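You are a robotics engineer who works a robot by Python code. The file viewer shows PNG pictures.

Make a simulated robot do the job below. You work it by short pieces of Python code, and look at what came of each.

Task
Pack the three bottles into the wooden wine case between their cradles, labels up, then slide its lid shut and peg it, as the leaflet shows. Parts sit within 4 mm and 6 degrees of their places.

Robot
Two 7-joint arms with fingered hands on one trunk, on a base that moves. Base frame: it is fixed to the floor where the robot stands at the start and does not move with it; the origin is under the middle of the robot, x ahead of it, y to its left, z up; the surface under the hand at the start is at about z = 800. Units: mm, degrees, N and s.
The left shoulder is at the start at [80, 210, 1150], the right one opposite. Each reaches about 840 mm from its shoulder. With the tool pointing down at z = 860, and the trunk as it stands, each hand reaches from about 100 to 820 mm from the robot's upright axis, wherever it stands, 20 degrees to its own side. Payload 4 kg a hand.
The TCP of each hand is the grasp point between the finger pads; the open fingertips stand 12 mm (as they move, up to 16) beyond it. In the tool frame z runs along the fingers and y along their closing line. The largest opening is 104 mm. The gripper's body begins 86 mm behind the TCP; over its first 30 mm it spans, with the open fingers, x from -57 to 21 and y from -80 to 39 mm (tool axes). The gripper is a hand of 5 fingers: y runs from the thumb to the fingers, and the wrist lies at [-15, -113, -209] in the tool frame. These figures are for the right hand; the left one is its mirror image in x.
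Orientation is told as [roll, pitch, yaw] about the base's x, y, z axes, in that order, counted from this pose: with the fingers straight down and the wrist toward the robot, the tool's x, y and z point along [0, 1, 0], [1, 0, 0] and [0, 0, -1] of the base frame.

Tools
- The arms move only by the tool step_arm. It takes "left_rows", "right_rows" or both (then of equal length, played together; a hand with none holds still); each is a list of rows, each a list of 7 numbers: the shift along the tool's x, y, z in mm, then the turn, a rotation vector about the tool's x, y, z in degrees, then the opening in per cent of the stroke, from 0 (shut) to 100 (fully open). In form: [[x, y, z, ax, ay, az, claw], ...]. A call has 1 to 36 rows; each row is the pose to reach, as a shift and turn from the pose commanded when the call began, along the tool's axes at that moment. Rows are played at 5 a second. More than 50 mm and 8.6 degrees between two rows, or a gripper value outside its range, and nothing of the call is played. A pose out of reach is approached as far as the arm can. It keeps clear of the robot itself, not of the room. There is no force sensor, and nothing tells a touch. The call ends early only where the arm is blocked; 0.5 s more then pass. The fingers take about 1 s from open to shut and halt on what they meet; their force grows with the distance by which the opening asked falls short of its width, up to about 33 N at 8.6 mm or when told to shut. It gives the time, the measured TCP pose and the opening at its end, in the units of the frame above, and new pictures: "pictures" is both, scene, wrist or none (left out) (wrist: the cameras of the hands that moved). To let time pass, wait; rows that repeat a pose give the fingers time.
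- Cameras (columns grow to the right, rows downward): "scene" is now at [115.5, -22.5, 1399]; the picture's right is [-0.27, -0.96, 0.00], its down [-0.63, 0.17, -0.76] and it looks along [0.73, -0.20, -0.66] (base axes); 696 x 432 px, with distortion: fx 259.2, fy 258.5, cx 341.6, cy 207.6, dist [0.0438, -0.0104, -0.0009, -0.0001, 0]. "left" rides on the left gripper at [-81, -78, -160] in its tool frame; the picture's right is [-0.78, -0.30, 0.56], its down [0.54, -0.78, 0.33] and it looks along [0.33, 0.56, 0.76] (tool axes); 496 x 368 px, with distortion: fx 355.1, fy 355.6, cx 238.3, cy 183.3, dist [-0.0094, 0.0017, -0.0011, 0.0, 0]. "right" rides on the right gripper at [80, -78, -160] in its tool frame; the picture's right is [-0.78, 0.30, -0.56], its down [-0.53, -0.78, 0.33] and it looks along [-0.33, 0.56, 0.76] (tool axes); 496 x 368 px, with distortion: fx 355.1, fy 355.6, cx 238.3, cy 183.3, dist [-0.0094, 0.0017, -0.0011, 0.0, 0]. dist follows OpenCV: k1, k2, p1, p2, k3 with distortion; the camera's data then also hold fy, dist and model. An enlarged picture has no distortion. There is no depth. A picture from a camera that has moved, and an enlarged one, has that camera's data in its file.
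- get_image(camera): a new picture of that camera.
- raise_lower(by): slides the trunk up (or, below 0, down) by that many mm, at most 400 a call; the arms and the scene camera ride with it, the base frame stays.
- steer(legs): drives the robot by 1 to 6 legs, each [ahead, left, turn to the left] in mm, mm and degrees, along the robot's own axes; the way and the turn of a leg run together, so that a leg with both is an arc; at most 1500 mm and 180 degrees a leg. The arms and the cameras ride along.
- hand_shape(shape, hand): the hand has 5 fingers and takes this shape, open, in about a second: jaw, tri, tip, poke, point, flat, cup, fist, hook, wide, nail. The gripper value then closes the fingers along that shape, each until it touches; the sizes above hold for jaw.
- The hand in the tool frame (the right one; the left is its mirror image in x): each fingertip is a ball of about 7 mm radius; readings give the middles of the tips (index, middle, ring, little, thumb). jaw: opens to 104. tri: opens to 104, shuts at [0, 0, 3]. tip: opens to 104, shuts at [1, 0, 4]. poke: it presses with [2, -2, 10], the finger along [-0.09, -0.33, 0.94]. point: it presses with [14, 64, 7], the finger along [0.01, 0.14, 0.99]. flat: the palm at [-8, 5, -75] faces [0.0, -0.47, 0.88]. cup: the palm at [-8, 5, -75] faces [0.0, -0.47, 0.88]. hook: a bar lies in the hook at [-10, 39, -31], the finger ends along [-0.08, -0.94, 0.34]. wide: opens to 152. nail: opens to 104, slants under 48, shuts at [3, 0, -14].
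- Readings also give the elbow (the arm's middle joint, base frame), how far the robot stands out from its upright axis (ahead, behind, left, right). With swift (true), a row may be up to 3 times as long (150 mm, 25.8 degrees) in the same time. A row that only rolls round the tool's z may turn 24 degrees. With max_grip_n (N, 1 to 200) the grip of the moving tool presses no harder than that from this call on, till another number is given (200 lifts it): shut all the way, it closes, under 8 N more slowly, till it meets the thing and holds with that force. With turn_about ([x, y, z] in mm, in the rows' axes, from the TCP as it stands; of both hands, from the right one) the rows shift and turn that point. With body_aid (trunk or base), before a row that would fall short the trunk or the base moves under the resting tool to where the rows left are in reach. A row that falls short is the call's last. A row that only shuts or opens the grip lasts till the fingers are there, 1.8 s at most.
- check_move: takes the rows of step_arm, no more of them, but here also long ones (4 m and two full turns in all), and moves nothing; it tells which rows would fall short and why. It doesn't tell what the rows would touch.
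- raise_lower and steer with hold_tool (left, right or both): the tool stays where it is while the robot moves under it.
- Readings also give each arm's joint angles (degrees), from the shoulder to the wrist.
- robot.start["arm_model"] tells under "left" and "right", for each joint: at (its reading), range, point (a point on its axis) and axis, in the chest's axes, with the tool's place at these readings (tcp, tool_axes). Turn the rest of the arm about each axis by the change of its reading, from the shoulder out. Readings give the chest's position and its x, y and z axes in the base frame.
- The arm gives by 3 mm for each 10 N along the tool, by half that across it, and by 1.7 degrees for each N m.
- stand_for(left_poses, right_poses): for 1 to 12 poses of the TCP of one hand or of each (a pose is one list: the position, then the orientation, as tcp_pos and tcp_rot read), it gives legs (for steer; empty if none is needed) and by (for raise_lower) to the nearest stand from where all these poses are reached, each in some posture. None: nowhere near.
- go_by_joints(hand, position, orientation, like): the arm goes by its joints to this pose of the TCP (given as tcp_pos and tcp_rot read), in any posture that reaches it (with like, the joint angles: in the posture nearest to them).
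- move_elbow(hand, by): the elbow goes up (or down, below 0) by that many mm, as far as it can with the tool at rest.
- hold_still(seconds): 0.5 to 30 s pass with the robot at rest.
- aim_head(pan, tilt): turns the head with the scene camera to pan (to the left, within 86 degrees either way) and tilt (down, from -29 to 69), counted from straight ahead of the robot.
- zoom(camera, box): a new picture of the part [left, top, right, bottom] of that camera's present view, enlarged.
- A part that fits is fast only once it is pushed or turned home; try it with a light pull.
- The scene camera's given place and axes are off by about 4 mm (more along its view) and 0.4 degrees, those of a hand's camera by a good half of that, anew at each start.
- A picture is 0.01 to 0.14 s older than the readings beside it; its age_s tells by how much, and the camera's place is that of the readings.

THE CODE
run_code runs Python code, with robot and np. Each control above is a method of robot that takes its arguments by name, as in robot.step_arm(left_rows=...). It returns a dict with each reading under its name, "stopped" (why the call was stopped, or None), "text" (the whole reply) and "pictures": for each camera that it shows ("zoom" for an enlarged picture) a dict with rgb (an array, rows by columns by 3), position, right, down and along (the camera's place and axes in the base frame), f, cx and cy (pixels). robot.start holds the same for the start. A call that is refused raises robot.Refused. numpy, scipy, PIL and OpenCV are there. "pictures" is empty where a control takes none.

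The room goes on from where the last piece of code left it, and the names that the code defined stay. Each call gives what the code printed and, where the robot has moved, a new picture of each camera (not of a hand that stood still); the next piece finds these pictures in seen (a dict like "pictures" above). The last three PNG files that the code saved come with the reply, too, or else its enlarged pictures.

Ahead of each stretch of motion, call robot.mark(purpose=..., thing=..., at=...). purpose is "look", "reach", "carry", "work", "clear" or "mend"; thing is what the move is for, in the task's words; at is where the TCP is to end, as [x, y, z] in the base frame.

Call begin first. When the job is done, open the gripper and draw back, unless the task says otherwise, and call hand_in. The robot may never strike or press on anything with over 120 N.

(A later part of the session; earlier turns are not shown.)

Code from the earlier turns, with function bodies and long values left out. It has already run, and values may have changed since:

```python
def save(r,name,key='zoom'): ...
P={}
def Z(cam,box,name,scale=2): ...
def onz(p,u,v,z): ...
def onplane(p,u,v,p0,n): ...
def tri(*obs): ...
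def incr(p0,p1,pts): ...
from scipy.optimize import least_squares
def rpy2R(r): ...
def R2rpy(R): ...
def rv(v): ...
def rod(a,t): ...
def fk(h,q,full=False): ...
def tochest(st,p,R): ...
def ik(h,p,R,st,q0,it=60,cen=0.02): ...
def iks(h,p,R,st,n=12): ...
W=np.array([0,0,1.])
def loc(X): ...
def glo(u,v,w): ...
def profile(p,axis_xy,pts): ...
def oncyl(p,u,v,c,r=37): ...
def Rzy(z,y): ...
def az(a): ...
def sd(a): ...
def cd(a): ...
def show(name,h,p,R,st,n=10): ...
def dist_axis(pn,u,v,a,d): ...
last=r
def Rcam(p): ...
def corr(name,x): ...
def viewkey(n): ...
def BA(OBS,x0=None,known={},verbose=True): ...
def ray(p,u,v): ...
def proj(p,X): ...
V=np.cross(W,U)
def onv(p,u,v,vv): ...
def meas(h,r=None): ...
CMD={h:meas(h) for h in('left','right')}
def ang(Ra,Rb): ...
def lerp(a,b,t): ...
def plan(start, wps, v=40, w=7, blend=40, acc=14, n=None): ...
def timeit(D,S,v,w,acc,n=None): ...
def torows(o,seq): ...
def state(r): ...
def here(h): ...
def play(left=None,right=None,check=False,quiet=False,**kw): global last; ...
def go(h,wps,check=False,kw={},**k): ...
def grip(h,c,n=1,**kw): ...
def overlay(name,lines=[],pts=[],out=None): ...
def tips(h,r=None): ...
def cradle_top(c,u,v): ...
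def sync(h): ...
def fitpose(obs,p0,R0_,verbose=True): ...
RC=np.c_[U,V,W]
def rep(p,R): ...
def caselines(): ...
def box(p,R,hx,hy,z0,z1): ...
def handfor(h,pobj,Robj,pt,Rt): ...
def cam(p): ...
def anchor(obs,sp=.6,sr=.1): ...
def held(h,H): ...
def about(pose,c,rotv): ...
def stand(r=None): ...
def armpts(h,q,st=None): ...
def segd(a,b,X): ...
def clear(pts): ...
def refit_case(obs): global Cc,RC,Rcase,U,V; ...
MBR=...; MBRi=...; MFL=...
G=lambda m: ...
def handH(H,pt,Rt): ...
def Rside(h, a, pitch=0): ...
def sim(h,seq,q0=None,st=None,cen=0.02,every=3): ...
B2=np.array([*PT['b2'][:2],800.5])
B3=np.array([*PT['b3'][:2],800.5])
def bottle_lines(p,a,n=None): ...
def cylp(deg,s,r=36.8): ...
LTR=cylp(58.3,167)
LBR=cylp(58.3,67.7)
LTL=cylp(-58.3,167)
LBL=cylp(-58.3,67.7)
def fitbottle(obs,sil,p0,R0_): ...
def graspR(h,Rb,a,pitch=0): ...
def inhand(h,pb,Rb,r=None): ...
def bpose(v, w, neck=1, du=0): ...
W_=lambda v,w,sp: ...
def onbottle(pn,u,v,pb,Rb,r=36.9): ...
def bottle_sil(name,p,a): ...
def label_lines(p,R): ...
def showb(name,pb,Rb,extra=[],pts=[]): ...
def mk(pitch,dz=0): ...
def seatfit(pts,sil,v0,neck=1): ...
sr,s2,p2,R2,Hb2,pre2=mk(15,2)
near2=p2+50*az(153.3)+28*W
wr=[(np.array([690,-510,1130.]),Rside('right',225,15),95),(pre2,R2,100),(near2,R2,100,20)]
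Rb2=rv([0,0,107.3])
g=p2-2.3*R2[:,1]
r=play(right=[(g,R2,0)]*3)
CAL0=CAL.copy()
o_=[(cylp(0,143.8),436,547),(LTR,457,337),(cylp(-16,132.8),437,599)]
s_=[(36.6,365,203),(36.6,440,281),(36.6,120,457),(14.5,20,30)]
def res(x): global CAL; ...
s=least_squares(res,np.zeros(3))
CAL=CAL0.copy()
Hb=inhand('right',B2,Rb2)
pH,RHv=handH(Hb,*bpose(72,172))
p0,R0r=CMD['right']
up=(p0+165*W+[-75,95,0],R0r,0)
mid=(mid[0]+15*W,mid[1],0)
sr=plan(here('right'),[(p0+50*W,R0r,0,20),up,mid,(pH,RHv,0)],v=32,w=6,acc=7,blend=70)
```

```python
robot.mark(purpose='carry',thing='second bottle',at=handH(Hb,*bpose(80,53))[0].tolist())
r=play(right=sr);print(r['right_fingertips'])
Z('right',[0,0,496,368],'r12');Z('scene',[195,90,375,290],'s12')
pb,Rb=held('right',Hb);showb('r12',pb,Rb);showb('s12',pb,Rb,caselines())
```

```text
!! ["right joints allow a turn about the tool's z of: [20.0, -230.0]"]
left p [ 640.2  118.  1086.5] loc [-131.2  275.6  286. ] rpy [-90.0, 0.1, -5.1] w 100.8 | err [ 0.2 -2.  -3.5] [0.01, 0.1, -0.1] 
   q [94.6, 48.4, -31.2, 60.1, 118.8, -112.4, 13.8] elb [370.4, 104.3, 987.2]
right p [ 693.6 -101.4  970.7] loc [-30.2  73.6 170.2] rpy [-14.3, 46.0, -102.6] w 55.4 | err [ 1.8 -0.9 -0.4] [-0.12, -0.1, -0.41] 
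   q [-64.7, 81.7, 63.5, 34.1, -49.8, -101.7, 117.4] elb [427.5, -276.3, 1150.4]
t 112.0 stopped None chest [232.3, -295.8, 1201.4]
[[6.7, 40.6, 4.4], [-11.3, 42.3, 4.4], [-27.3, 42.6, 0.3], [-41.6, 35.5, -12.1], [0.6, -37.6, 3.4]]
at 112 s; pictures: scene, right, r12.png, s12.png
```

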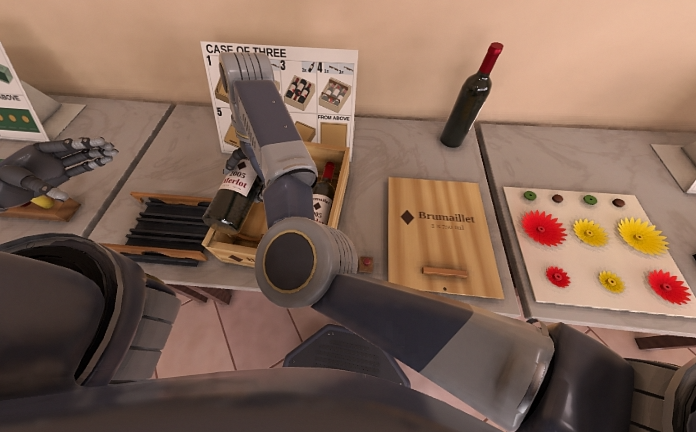

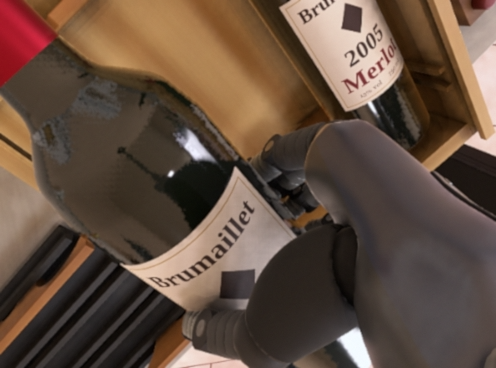

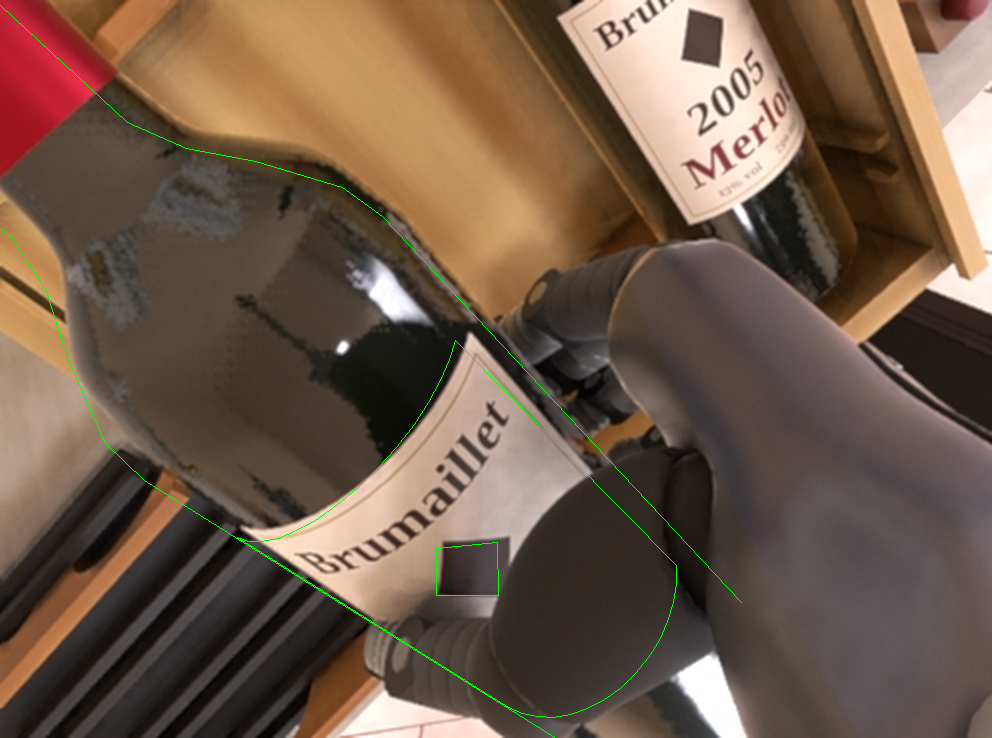

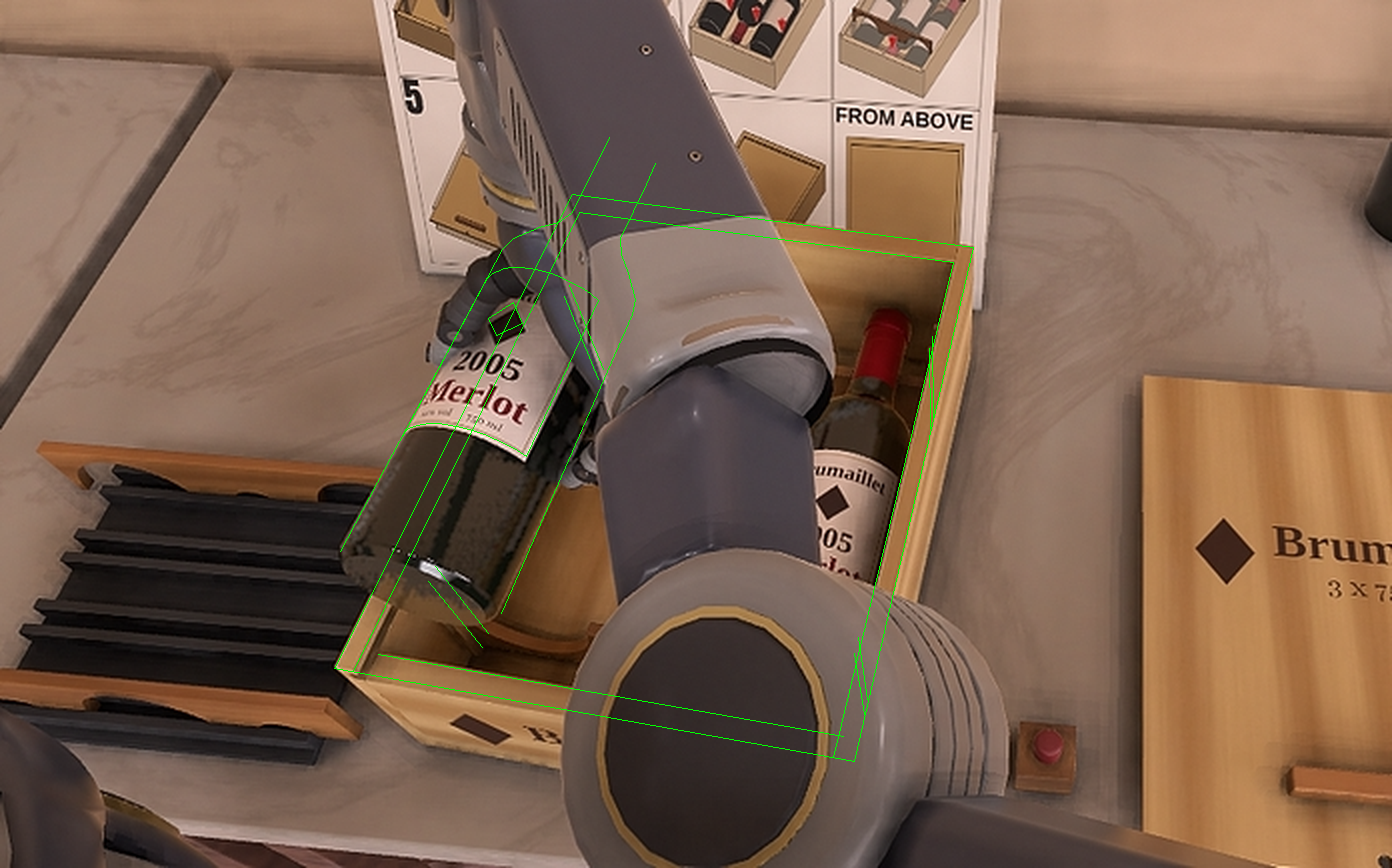

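```python
Z('left',[150,100,390,368],'l12');Z('scene',[195,145,285,260],'s12b');overlay('r12',[])
```

```text
at 112 s; pictures: l12.png, s12b.png, r12.png
```

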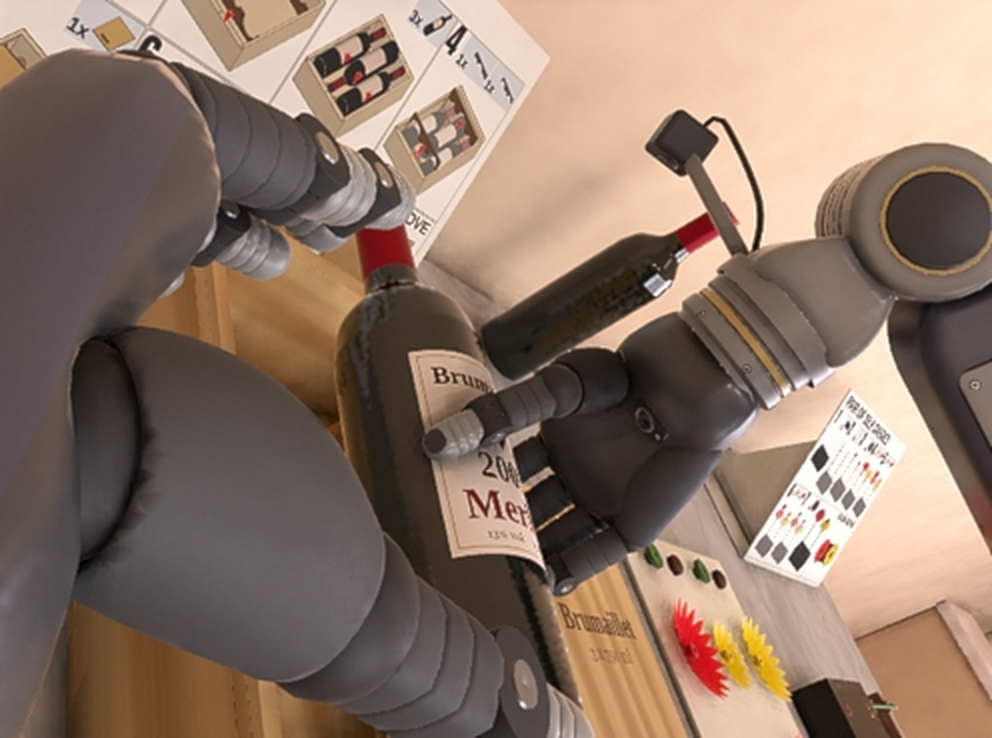

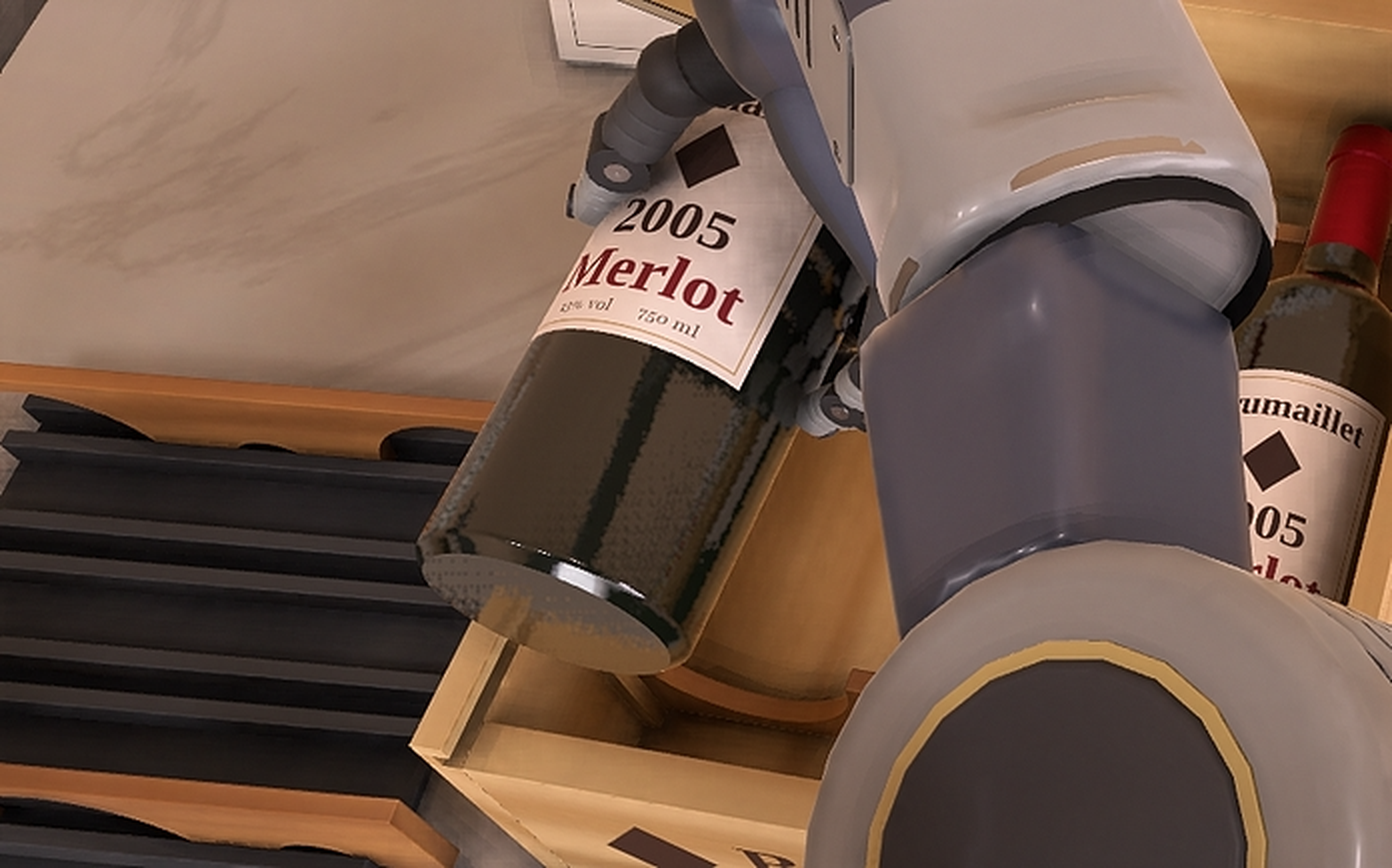

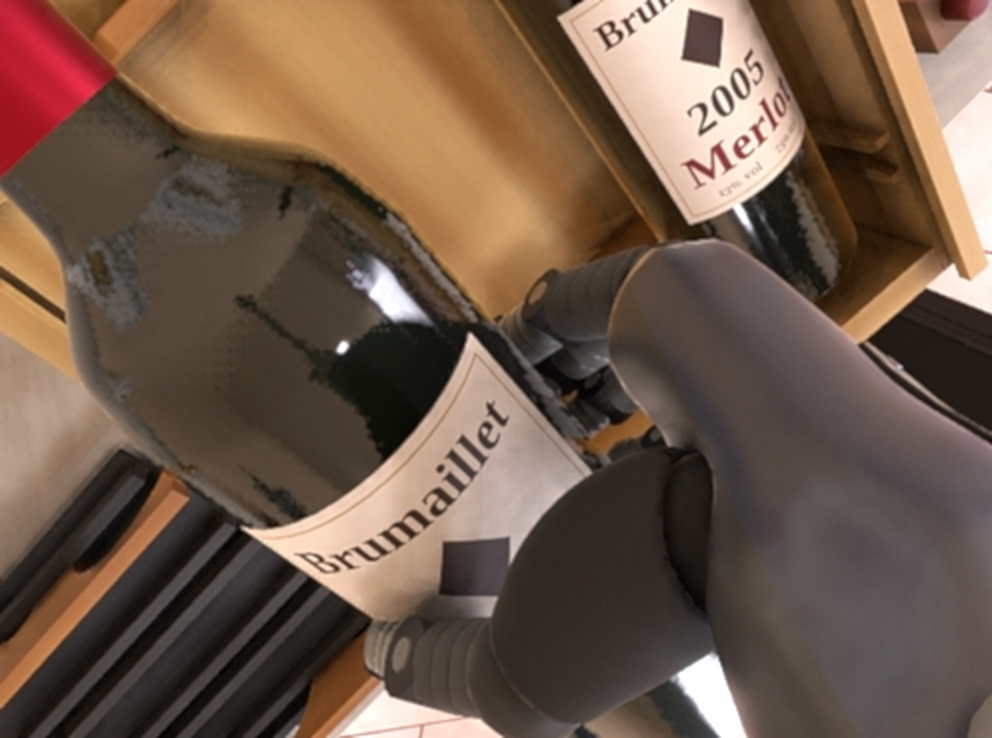

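```python
anchor([(G(MFL),'s12b',410,745),(G(MBR),'s12',972,247),(G(MBRi),'s12',953,263),(glo(-170.4,122.8,110.2),'s12b',445,754)])
DT=cylp(0,143.8);DB=cylp(0,121.8);DL=cylp(-16,132.8);DR=cylp(16,132.8)
obs=[(DT,'s12b',723,124),(DB,'s12b',689,188),(DR,'s12b',740,163),(DL,'s12b',676,153),(LBR,'s12b',738,391),((0,0,0),'s12b',547,614),(LTL,'l12',409,352),(LBL,'l12',451,558),(LTR,'r12',470,333),(DT,'r12',444,542),(DR,'r12',509,537)]
sil=[(36.6,'s12b',419,535),(36.6,'s12b',694,644),(36.6,'s12b',790,440),(36.6,'s12b',527,350),(36.6,'l12',337,400),(36.6,'l12',568,660),(14.5,'l12',357,245),(14.5,'l12',410,245),(36.6,'r12',440,261),(36.6,'r12',150,461),(14.5,'r12',90,40),(14.5,'r12',5,190)]
pb,Rb=fitbottle(obs,sil,pb,Rb);Hb=inhand('right',pb,Rb)
print('base',loc(pb),'top',loc(pb+298.4*Rb[:,2]),'label',RC.T@Rb[:,0]*57.3)
pF,RF=handH(Hb,*bpose(80,53));print(loc(pF),R2rpy(RF),[loc(pF+RF@f) for f in last['right_fingertips']])
pts=[((-1,167),'r12',558,16),((-1,67.7),'r12',691,225),((0,143.8),'r12',689,9),((0,121.8),'r12',719,68),((-.25,132.8),'r12',682,59),((.25,132.8),'r12',724,18)]
seatfit(pts,[(1,'r12',500,5),(1,'r12',640,218),(1,'r12',850,222),(1,'r12',810,140)],-80)
```

```text
anchor [-0.04, 0.11, -0.52, -0.03, -0.02, 0.03] [ 0.3  1.9  2.1 -0.3  0.9 -0.6 -1.7 -1.2]
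res [0, 0, 2, -6, 2, -1, 0, -3, -3, 3, -1, 6, -3, -2, -1, -1, 2, 6, 0, 1, -1, -2, 2, 0, -1, 1, 1, 0, -2, 0, 0, 1, 1, -1]
axis crosses x=0 at [ 0.   2.4 -1.5] s= 118.9 axis [0.955, 0.025, -0.296] label angle 47.5
base [-148.5   76.8  167.4] top [149.4  62.1 172.5] label [-1.   0.4 57.3]
[-30.8  82.7  53.8] [ -15.7   46.4 -100.8] [array([-24.6,  59.3,  20.2]), array([-41.8,  53.9,  22.3]), array([-55.8,  47.2,  27.8]), array([-66. ,  40.3,  43.8]), array([-32.2, 111. ,  78.6])]
du,dv,dw,roll,half,r,dia [ 2.4 -0.9 -0.4  5.1 59.2 36.5 15.6] [ 1  4  1  3  0  1 -1 -4 -1 -1 -2 -1 -2  4  0 -1  1 -1  0  0]
at 112 s; pictures: none, as the robot has not moved
```

```python
sync('right')
W_=lambda v,w,sp:(*handH(Hb,*bpose(v,w)),0,sp)
wps=[W_(73,152,12),W_(75,95,16),W_(79,66,10),W_(79.5,58,5)]
go('right',wps,v=16,w=3,acc=5,blend=10,check=True)
r=go('right',wps,v=16,w=3,acc=5,blend=10);print(r['right_fingertips'])
pb,Rb=held('right',Hb);print(loc(pb),loc(pb+298.4*Rb[:,2]))
Z('right',[0,0,496,368],'r12');Z('scene',[195,145,315,280],'s12')
showb('r12',pb,Rb,box(glo(103.7,0,53),RC,4,122.2,0,-45));showb('s12',pb,Rb,caselines())
```

```text
11 rows; every row is in reach
right fingertips at the last pose, as now bent (base frame): [[695.0, -117.0, 828.0], [678.0, -118.0, 829.0], [663.0, -121.0, 835.0], [651.0, -126.0, 851.0], [700.0, -65.0, 885.0]]
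!! ["right joints allow a turn about the tool's z of: [0.0, -190.0]"]
left p [ 640.1  118.1 1086.6] loc [-131.3  275.6  286.1] rpy [-90.0, 0.1, -5.1] w 100.8 | err [ 0.1 -1.9 -3.4] [0.01, 0.1, -0.1] 
   q [94.6, 48.3, -31.3, 59.9, 118.7, -112.4, 13.6] elb [368.6, 104.2, 991.3]
right p [695.5 -94.  859.3] loc [-30.   81.3  58.8] rpy [-15.5, 46.6, -100.3] w 55.4 | err [ 0.6 -1.   0. ] [0.17, -0.17, 0.35] 
   q [-58.3, 74.3, 65.2, 19.0, -47.4, -87.1, 117.4] elb [449.6, -300.6, 1115.3]
t 115.1 stopped None chest [232.9, -294.3, 1203.6]
[[6.7, 40.6, 4.4], [-11.3, 42.3, 4.4], [-26.7, 43.5, -0.1], [-41.7, 36.6, -11.9], [-0.5, -36.5, 2.8]]
[-148.4   77.9   57.8] [150.   79.7  58.4]
at 115 s; pictures: scene, right, r12.png, s12.png
```

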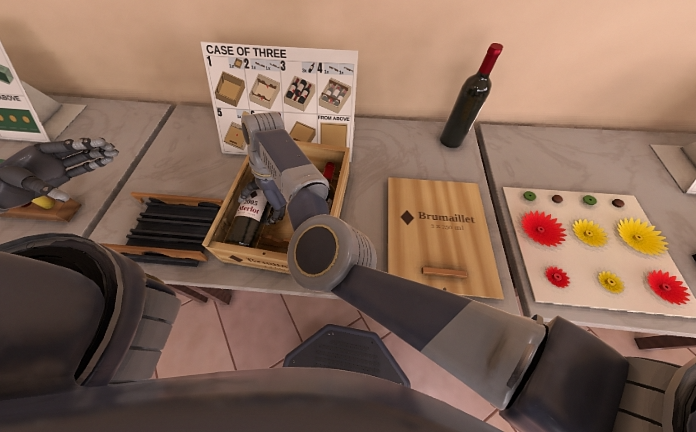

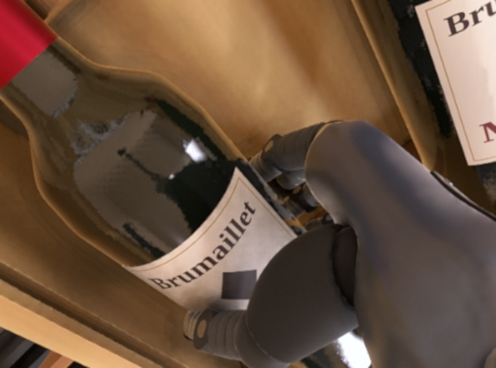

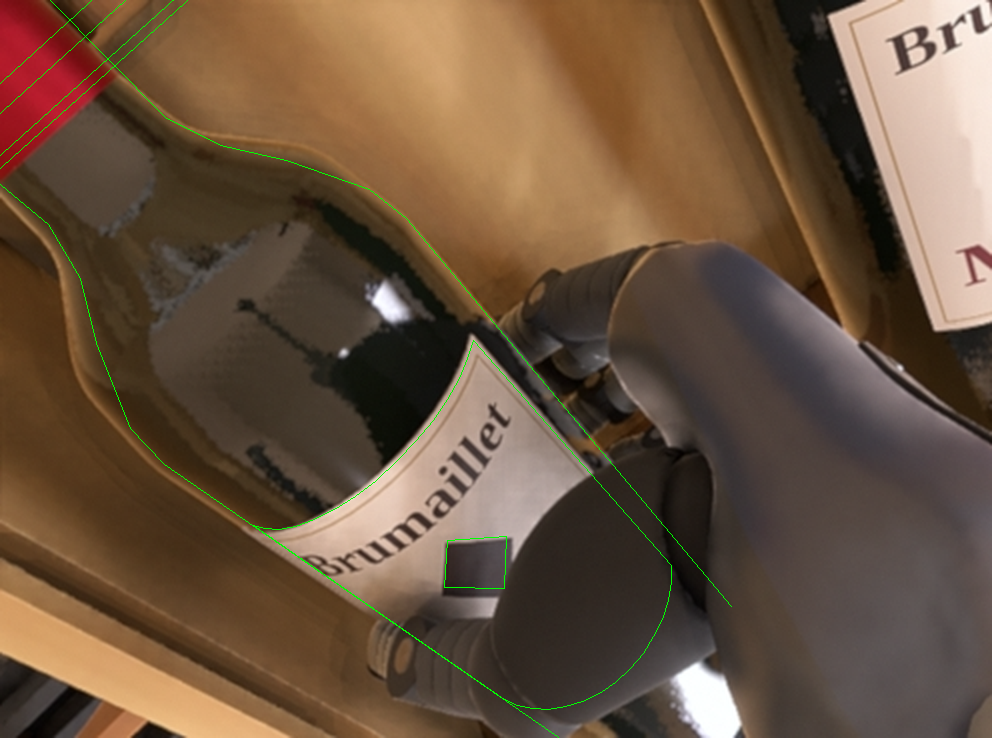

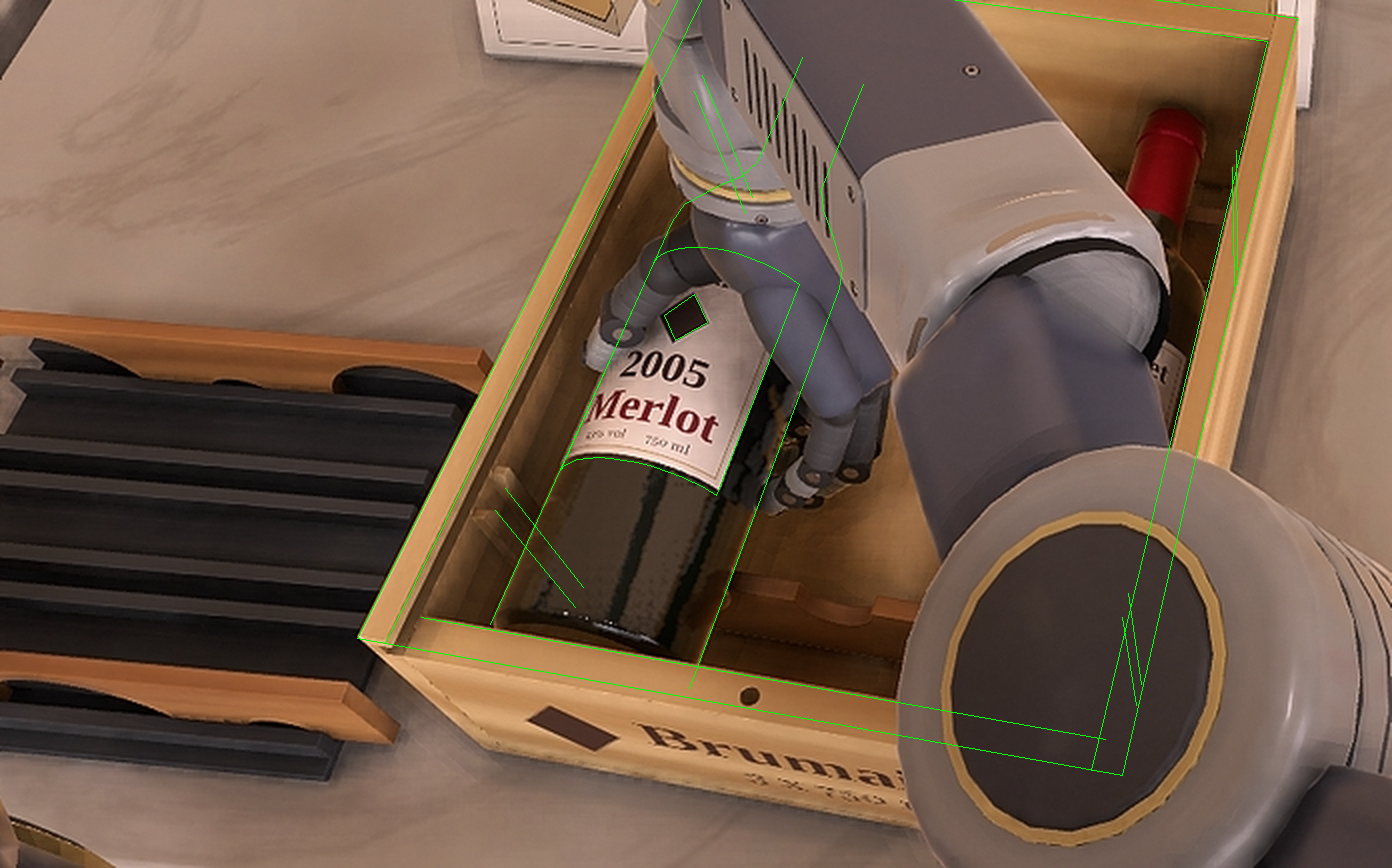

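```python
p,R=handH(Hb,*bpose(79.7,47.5,du=-0.7))
r=go('right',[(p,R,0)],v=4,w=3,acc=3);print(r['right_fingertips'])
robot.mark(purpose='clear',thing='second bottle',at=(p-110*R[:,2]).tolist())
r=play(right=[(p,R,73)]*2);print(r['right_fingertips'])
Z('right',[0,0,496,368],'r12');Z('scene',[215,175,295,260],'s12')
pb,Rb=bpose(79.3,52.3)
showb('r12',pb,Rb);showb('s12',pb,Rb,caselines())
for t in tips('right'): d=Rb.T@(t-pb);print(round(np.hypot(d[0],d[1]),1),round(np.degrees(np.arctan2(d[1],d[0]))),round(d[2]),loc(t))
```

```text
!! ["right joints allow a turn about the tool's z of: [0.0, -190.0]"]
left p [ 640.   118.3 1086.5] loc [-131.5  275.8  286. ] rpy [-90.0, 0.1, -5.1] w 100.8 | err [ 0.  -1.7 -3.5] [0.01, 0.1, -0.1] 
   q [94.6, 48.3, -31.3, 59.9, 118.7, -112.4, 13.6] elb [368.6, 104.2, 991.3]
right p [694.8 -93.4 851.3] loc [-30.8  81.7  50.8] rpy [-15.6, 46.7, -100.5] w 55.4 | err [ 0.5 -0.8  2.5] [0.28, -0.12, 0.22] 
   q [-57.9, 73.7, 65.1, 17.9, -47.1, -85.9, 117.8] elb [449.8, -303.5, 1111.2]
t 116.1 stopped None chest [232.8, -294.1, 1203.7]
[[6.7, 40.6, 4.4], [-11.3, 42.3, 4.4], [-26.7, 43.5, -0.1], [-41.7, 36.6, -11.9], [-0.5, -36.5, 2.8]]
!! ["right joints allow a turn about the tool's z of: [0.0, -190.0]"]
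left p [ 639.4  117.6 1089.4] loc [-131.9  275.   288.9] rpy [-90.0, 0.1, -5.1] w 100.8 | err [-0.6 -2.4 -0.6] [0.01, 0.1, -0.1] 
   q [94.6, 48.4, -31.3, 59.7, 118.7, -112.4, 13.5] elb [368.6, 104.2, 991.3]
right p [694.4 -92.5 850.3] loc [-31.4  82.5  49.8] rpy [-15.4, 46.6, -100.3] w 74.5 | err [0.1 0.1 1.5] [0.15, -0.23, 0.27] 
   q [-57.2, 73.8, 64.9, 16.7, -47.2, -85.5, 118.0] elb [450.7, -305.9, 1111.7]
t 118.3 stopped None chest [231.0, -295.2, 1203.3]
[[6.1, 44.7, 4.3], [-10.4, 45.0, 3.5], [-27.5, 46.1, 0.0], [-43.1, 46.1, -13.6], [-0.7, -44.5, 3.1]]
45.3 149 124 [-25.4  56.2  13.4]
45.2 142 108 [-40.9  51.5  16.7]
46.7 132 93 [-56.2  44.3  21.3]
51.7 112 82 [-67.   31.3  33.2]
45.3 -52 115 [-34.3 115.   80.2]
at 118 s; pictures: scene, right, r12.png, s12.png
```

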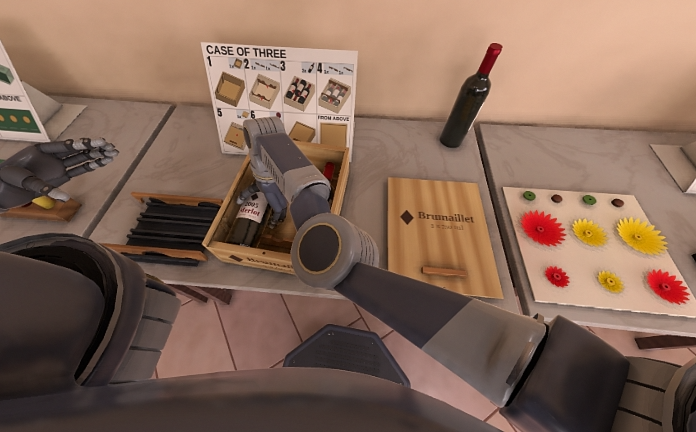

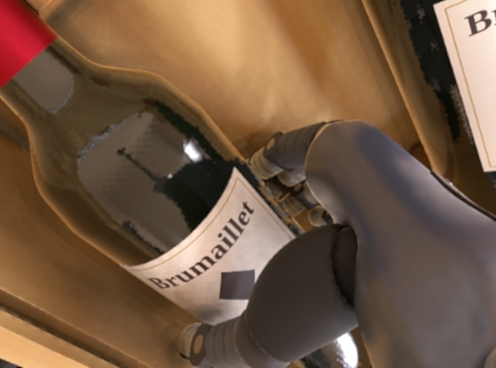

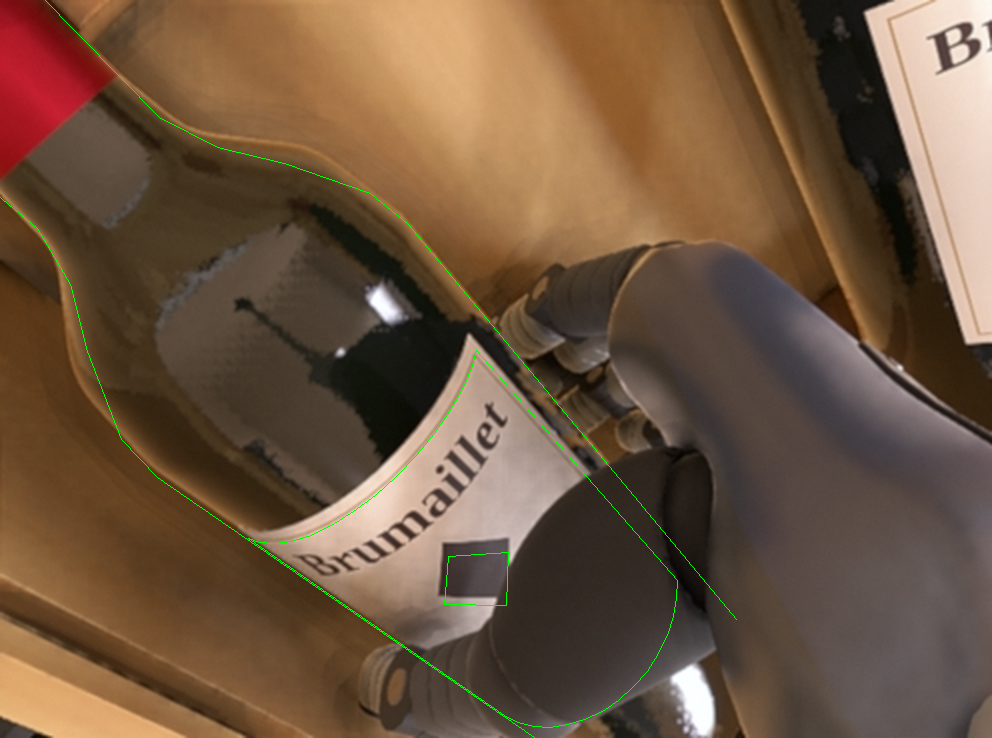

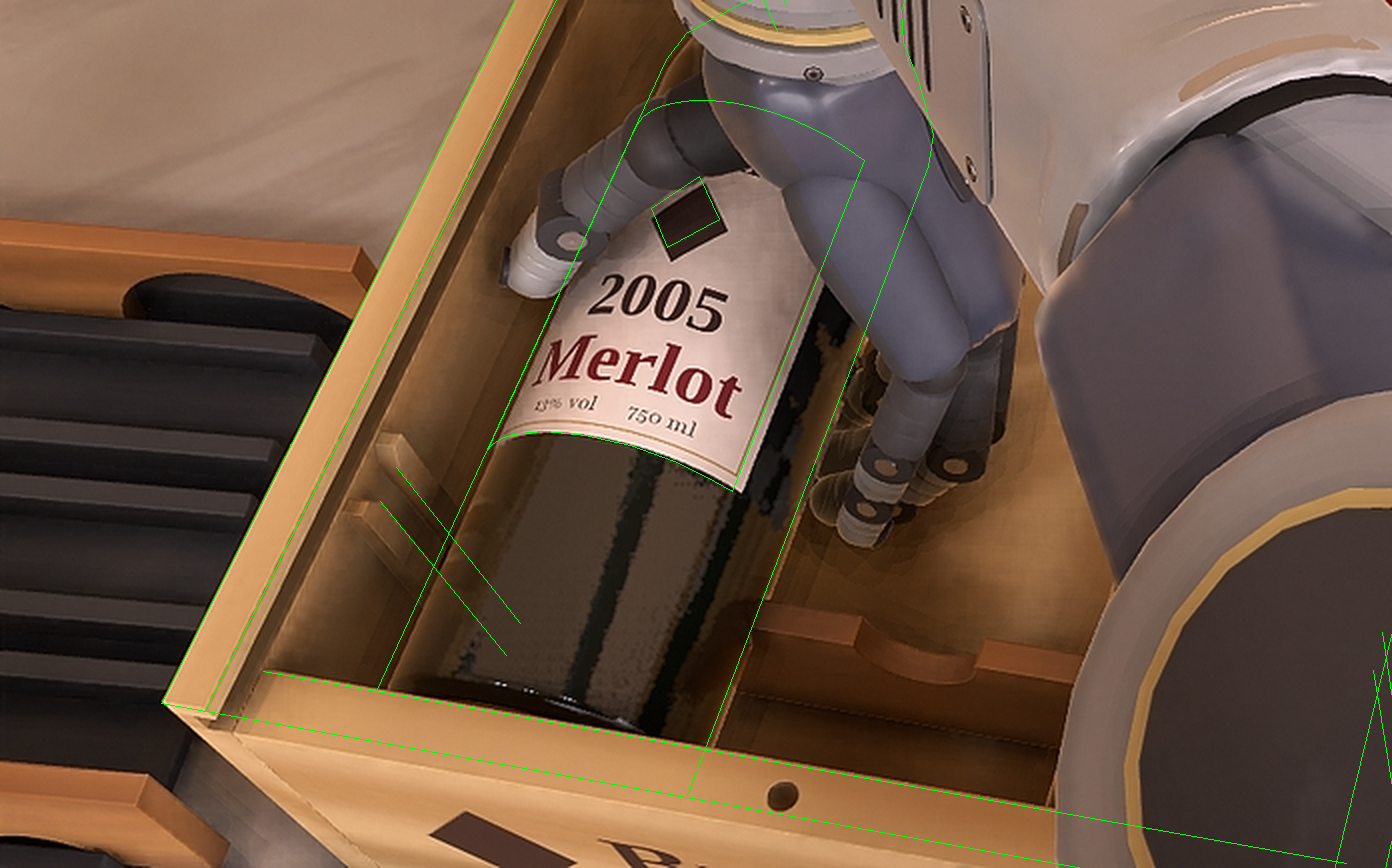

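```python
p,R=meas('right')
def tl(pn,u,v,x,p=p,R=R): return R.T@(onplane(pn,u,v,p+x*R[:,0],R[:,0])-p)
print('index PIP',tl('r12',539,288,15.5),'thumb IP',tl('r12',397,683,9),tl('s12',571,240,-9),'little PIP,DIP',tl('s12',884,466,-51),tl('s12',868,510,-51),'ring PIP',tl('s12',955,466,-36.5))
Pq=P['l9'];pl=np.array([653.7,-250.6,856.6]);Rl=rpy2R([-1.4,45.6,73.3])
print('left index PIP,DIP (tip 49.2,4.2)',tl('l9',407,288,-15.5,pl,Rl),tl('l9',455,322,-15,pl,Rl),'thumb IP (tip -44.2)',tl('l9',549,681,-9,pl,Rl))
sync('right');p,R=CMD['right'];out=-V*sd(46)+W*cd(46)
a0,a1=158,308
RN=Rside('right',a0);pN=B3+268*W-RN@[0,1,0.5]
wr=[(p+22*out,R,76,8),(p+65*out+12*W,R,85,25),(p+105*out+100*W,R,90),(pN-RN[:,2]*150+40*W,RN,65),(pN-RN[:,2]*45,RN,60,25)]
sr=plan(here('right'),wr,blend=60);q=sim('right',sr)
HO=np.array([655,-350,955.]);RH=Rside('right',a1)
s2=plan((pN-RN[:,2]*45,RN,60),[(pN,RN,40)])+plan((pN,RN,0),[(pN+60*W,RN,0),(np.array([800,-520,1190.]),Rside('right',215),0),(HO+268*W,RH,0)],blend=60);q=sim('right',s2,q)
play(right=sr,check=True);r=robot.check_move(right_rows=torows(CMD['right'],(sr+s2)[::-2][::-1]));print(r['text'].split('\n')[0])
```

```text
index PIP [ 15.5  54.9 -32.4] thumb IP [  9.  -47.9 -17.3] [ -9.  -46.6 -20.8] little PIP,DIP [-51.   32.5 -46. ] [-51.   39.8 -29.3] ring PIP [-36.5  54.6 -42.5]
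left index PIP,DIP (tip 49.2,4.2) [-15.5  49.8 -34.5] [-15.   49.5 -12.1] thumb IP (tip -44.2) [ -9.  -49.8 -18.3]
0 [-58.  74.  66.  18. -48. -86. 117.] e0 elb [ 450. -301. 1112.] clr 192
3 [-65.  74.  71.  37. -52. -96. 108.] e0 elb [ 422. -279. 1116.] clr 210
6 [ -70.   87.   80.   51.  -70. -105.   99.] e0 elb [ 407. -254. 1184.] clr 286
9 [-77.  93.  81.  69. -88. -96.  93.] e0 elb [ 371. -237. 1217.] clr 327
12 [-81.  87.  73.  83. -91. -85.  93.] e0 elb [ 351. -231. 1183.] clr 309
15 [-81.  75.  66.  91. -89. -76.  97.] e0 elb [ 351. -243. 1118.] clr 258
18 [-75.  60.  60.  95. -86. -66. 108.] e0 elb [ 365. -283. 1045.] clr 196
21 [-63.  47.  53.  91. -90. -56. 128.] e0 elb [ 384. -344.  990.] clr 163
24 [ -41.   43.   36.   73. -100.  -53.  156.] e0 elb [ 425. -416.  973.] clr 177
27 [-24.  49.  19.  51. -98. -56. 170.] e0 elb [ 470. -469.  993.] clr 216
28 [-21.  50.  14.  48. -96. -57. 171.] e3 elb [ 477. -480.  997.] clr 215
0 [-19.  51.  11.  46. -94. -58. 171.] e9 elb [ 482. -488. 1001.] clr 215
1 [-16.  55.   7.  39. -93. -59. 171.] e26 elb [ 494. -499. 1014.] clr 217
2 [-14.  58.   3.  32. -92. -59. 171.] e46 elb [ 507. -509. 1030.] clr 219
3 [-13.  60.   0.  29. -91. -59. 171.] e56 elb [ 512. -514. 1038.] clr 221
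4 [-13.  60.  -0.  30. -89. -60. 171.] e46 elb [ 513. -515. 1039.] clr 227
5 [-13.  61.   0.  33. -88. -60. 171.] e22 elb [ 516. -514. 1042.] clr 242
6 [-14.  58.   3.  45. -84. -56. 164.] e0 elb [ 506. -508. 1028.] clr 259
9 [-24.  41.  17.  82. -58. -41. 127.] e0 elb [ 442. -475.  966.] clr 221
12 [-23.  32.  17. 103. -17. -44.  93.] e0 elb [ 403. -485.  940.] clr 240
15 [-14.  29.  13. 112.  18. -54.  73.] e0 elb [ 392. -509.  933.] clr 265
18 [ -5.  32.  11. 110.  47. -66.  59.] e0 elb [ 403. -531.  938.] clr 282
21 [  1.  37.   6. 103.  68. -76.  51.] e0 elb [ 421. -553.  951.] clr 298
24 [  6.  43.  -3.  93.  86. -83.  46.] e0 elb [ 441. -577.  970.] clr 318
27 [  7.  50. -13.  82. 102. -88.  41.] e0 elb [ 465. -594.  996.] clr 335
29 [  8.  52. -18.  79. 108. -89.  39.] e0 elb [ 472. -602. 1006.] clr 344
29 rows; every row is in reach
right fingertips at the last pose, as now bent (base frame): [[909.0, -721.0, 1074.0], [909.0, -721.0, 1057.0], [905.0, -721.0, 1041.0], [892.0, -716.0, 1025.0], [942.0, -638.0, 1067.0]]
right hand would fall short: row 17, 18 (row 17: joint 7 at its end (1 is at the shoulder); short by 25.0 mm and 1.0 degrees; another posture of the arm reaches the last pose; with body_aid the robot looks for a place from which the rows are in reach)
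at 118 s; pictures: scene
```

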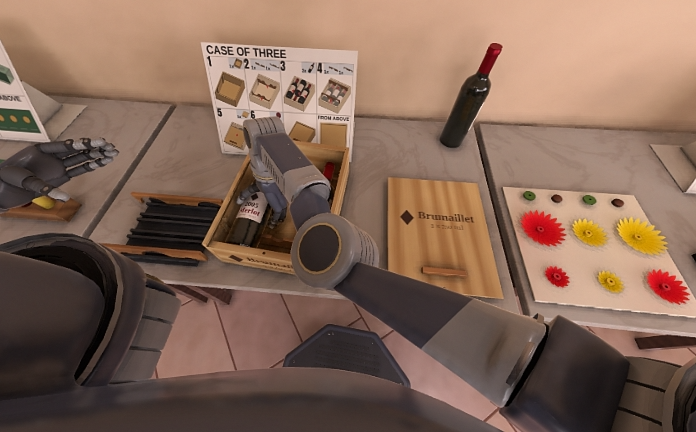

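```python
RN=Rside('right',a0,12);pN=B3+268*W-1*RN[:,1]-1.5*az(a0)
wr=[(p+22*out+1*W,R,76,8),(p+65*out+12*W,R,85,25),(p+105*out+100*W,R,90),(pN+150*az(a0)+50*W,RN,65),(pN+45*az(a0)+8*W,RN,60,25)]
sr=plan(here('right'),wr,blend=60)
RH=Rside('right',a1,12)
s2=plan(sr[-1],[(pN,RN,40)])+plan((pN,RN,0),[(pN+60*W,RN,0),(np.array([800,-520,1190.]),Rside('right',215,12),0),(HO+268*W,RH,0)],blend=60)
r=robot.check_move(right_rows=torows(CMD['right'],(sr+s2)[::-2][::-1]));print(r['text'].split('\n')[0])
if r['text'].startswith('every'):
    robot.mark(purpose='reach',thing='third bottle',at=pN.tolist())
    r=play(right=sr)
    Z('right',[60,60,400,368],'r13');Z('scene',[200,125,360,285],'s13');Z('scene',[400,20,540,160],'s13b')
    showb('r13',B3,rv([0,0,276.6]),pts=tips('right'));showb('s13b',B3,rv([0,0,276.6]),pts=tips('right'))
```

```text
every row is in reach
!! ["right joints allow a turn about the tool's z of: [230.0, -200.0]"]
left p [ 639.5  117.5 1089.5] loc [-131.8  274.9  289. ] rpy [-90.0, 0.1, -5.1] w 100.8 | err [-0.5 -2.5 -0.5] [0.01, 0.1, -0.1] 
   q [95.0, 48.6, -32.1, 59.4, 119.2, -112.3, 13.1] elb [367.9, 100.6, 995.1]
right p [ 923.5 -677.2 1077.9] loc [ 322.5 -436.3  277.4] rpy [77.9, -0.1, -111.8] w 62.3 | err [-1.4  1.7  1.4] [-0.06, 0.13, 0.2] 
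   q [-33.5, 58.6, 43.7, 53.5, -104.7, -50.3, 150.0] elb [490.3, -416.6, 1034.1]
t 125.0 stopped None chest [232.6, -296.6, 1204.7]
at 125 s; pictures: scene, right, s13.png, r13.png, s13b.png
```

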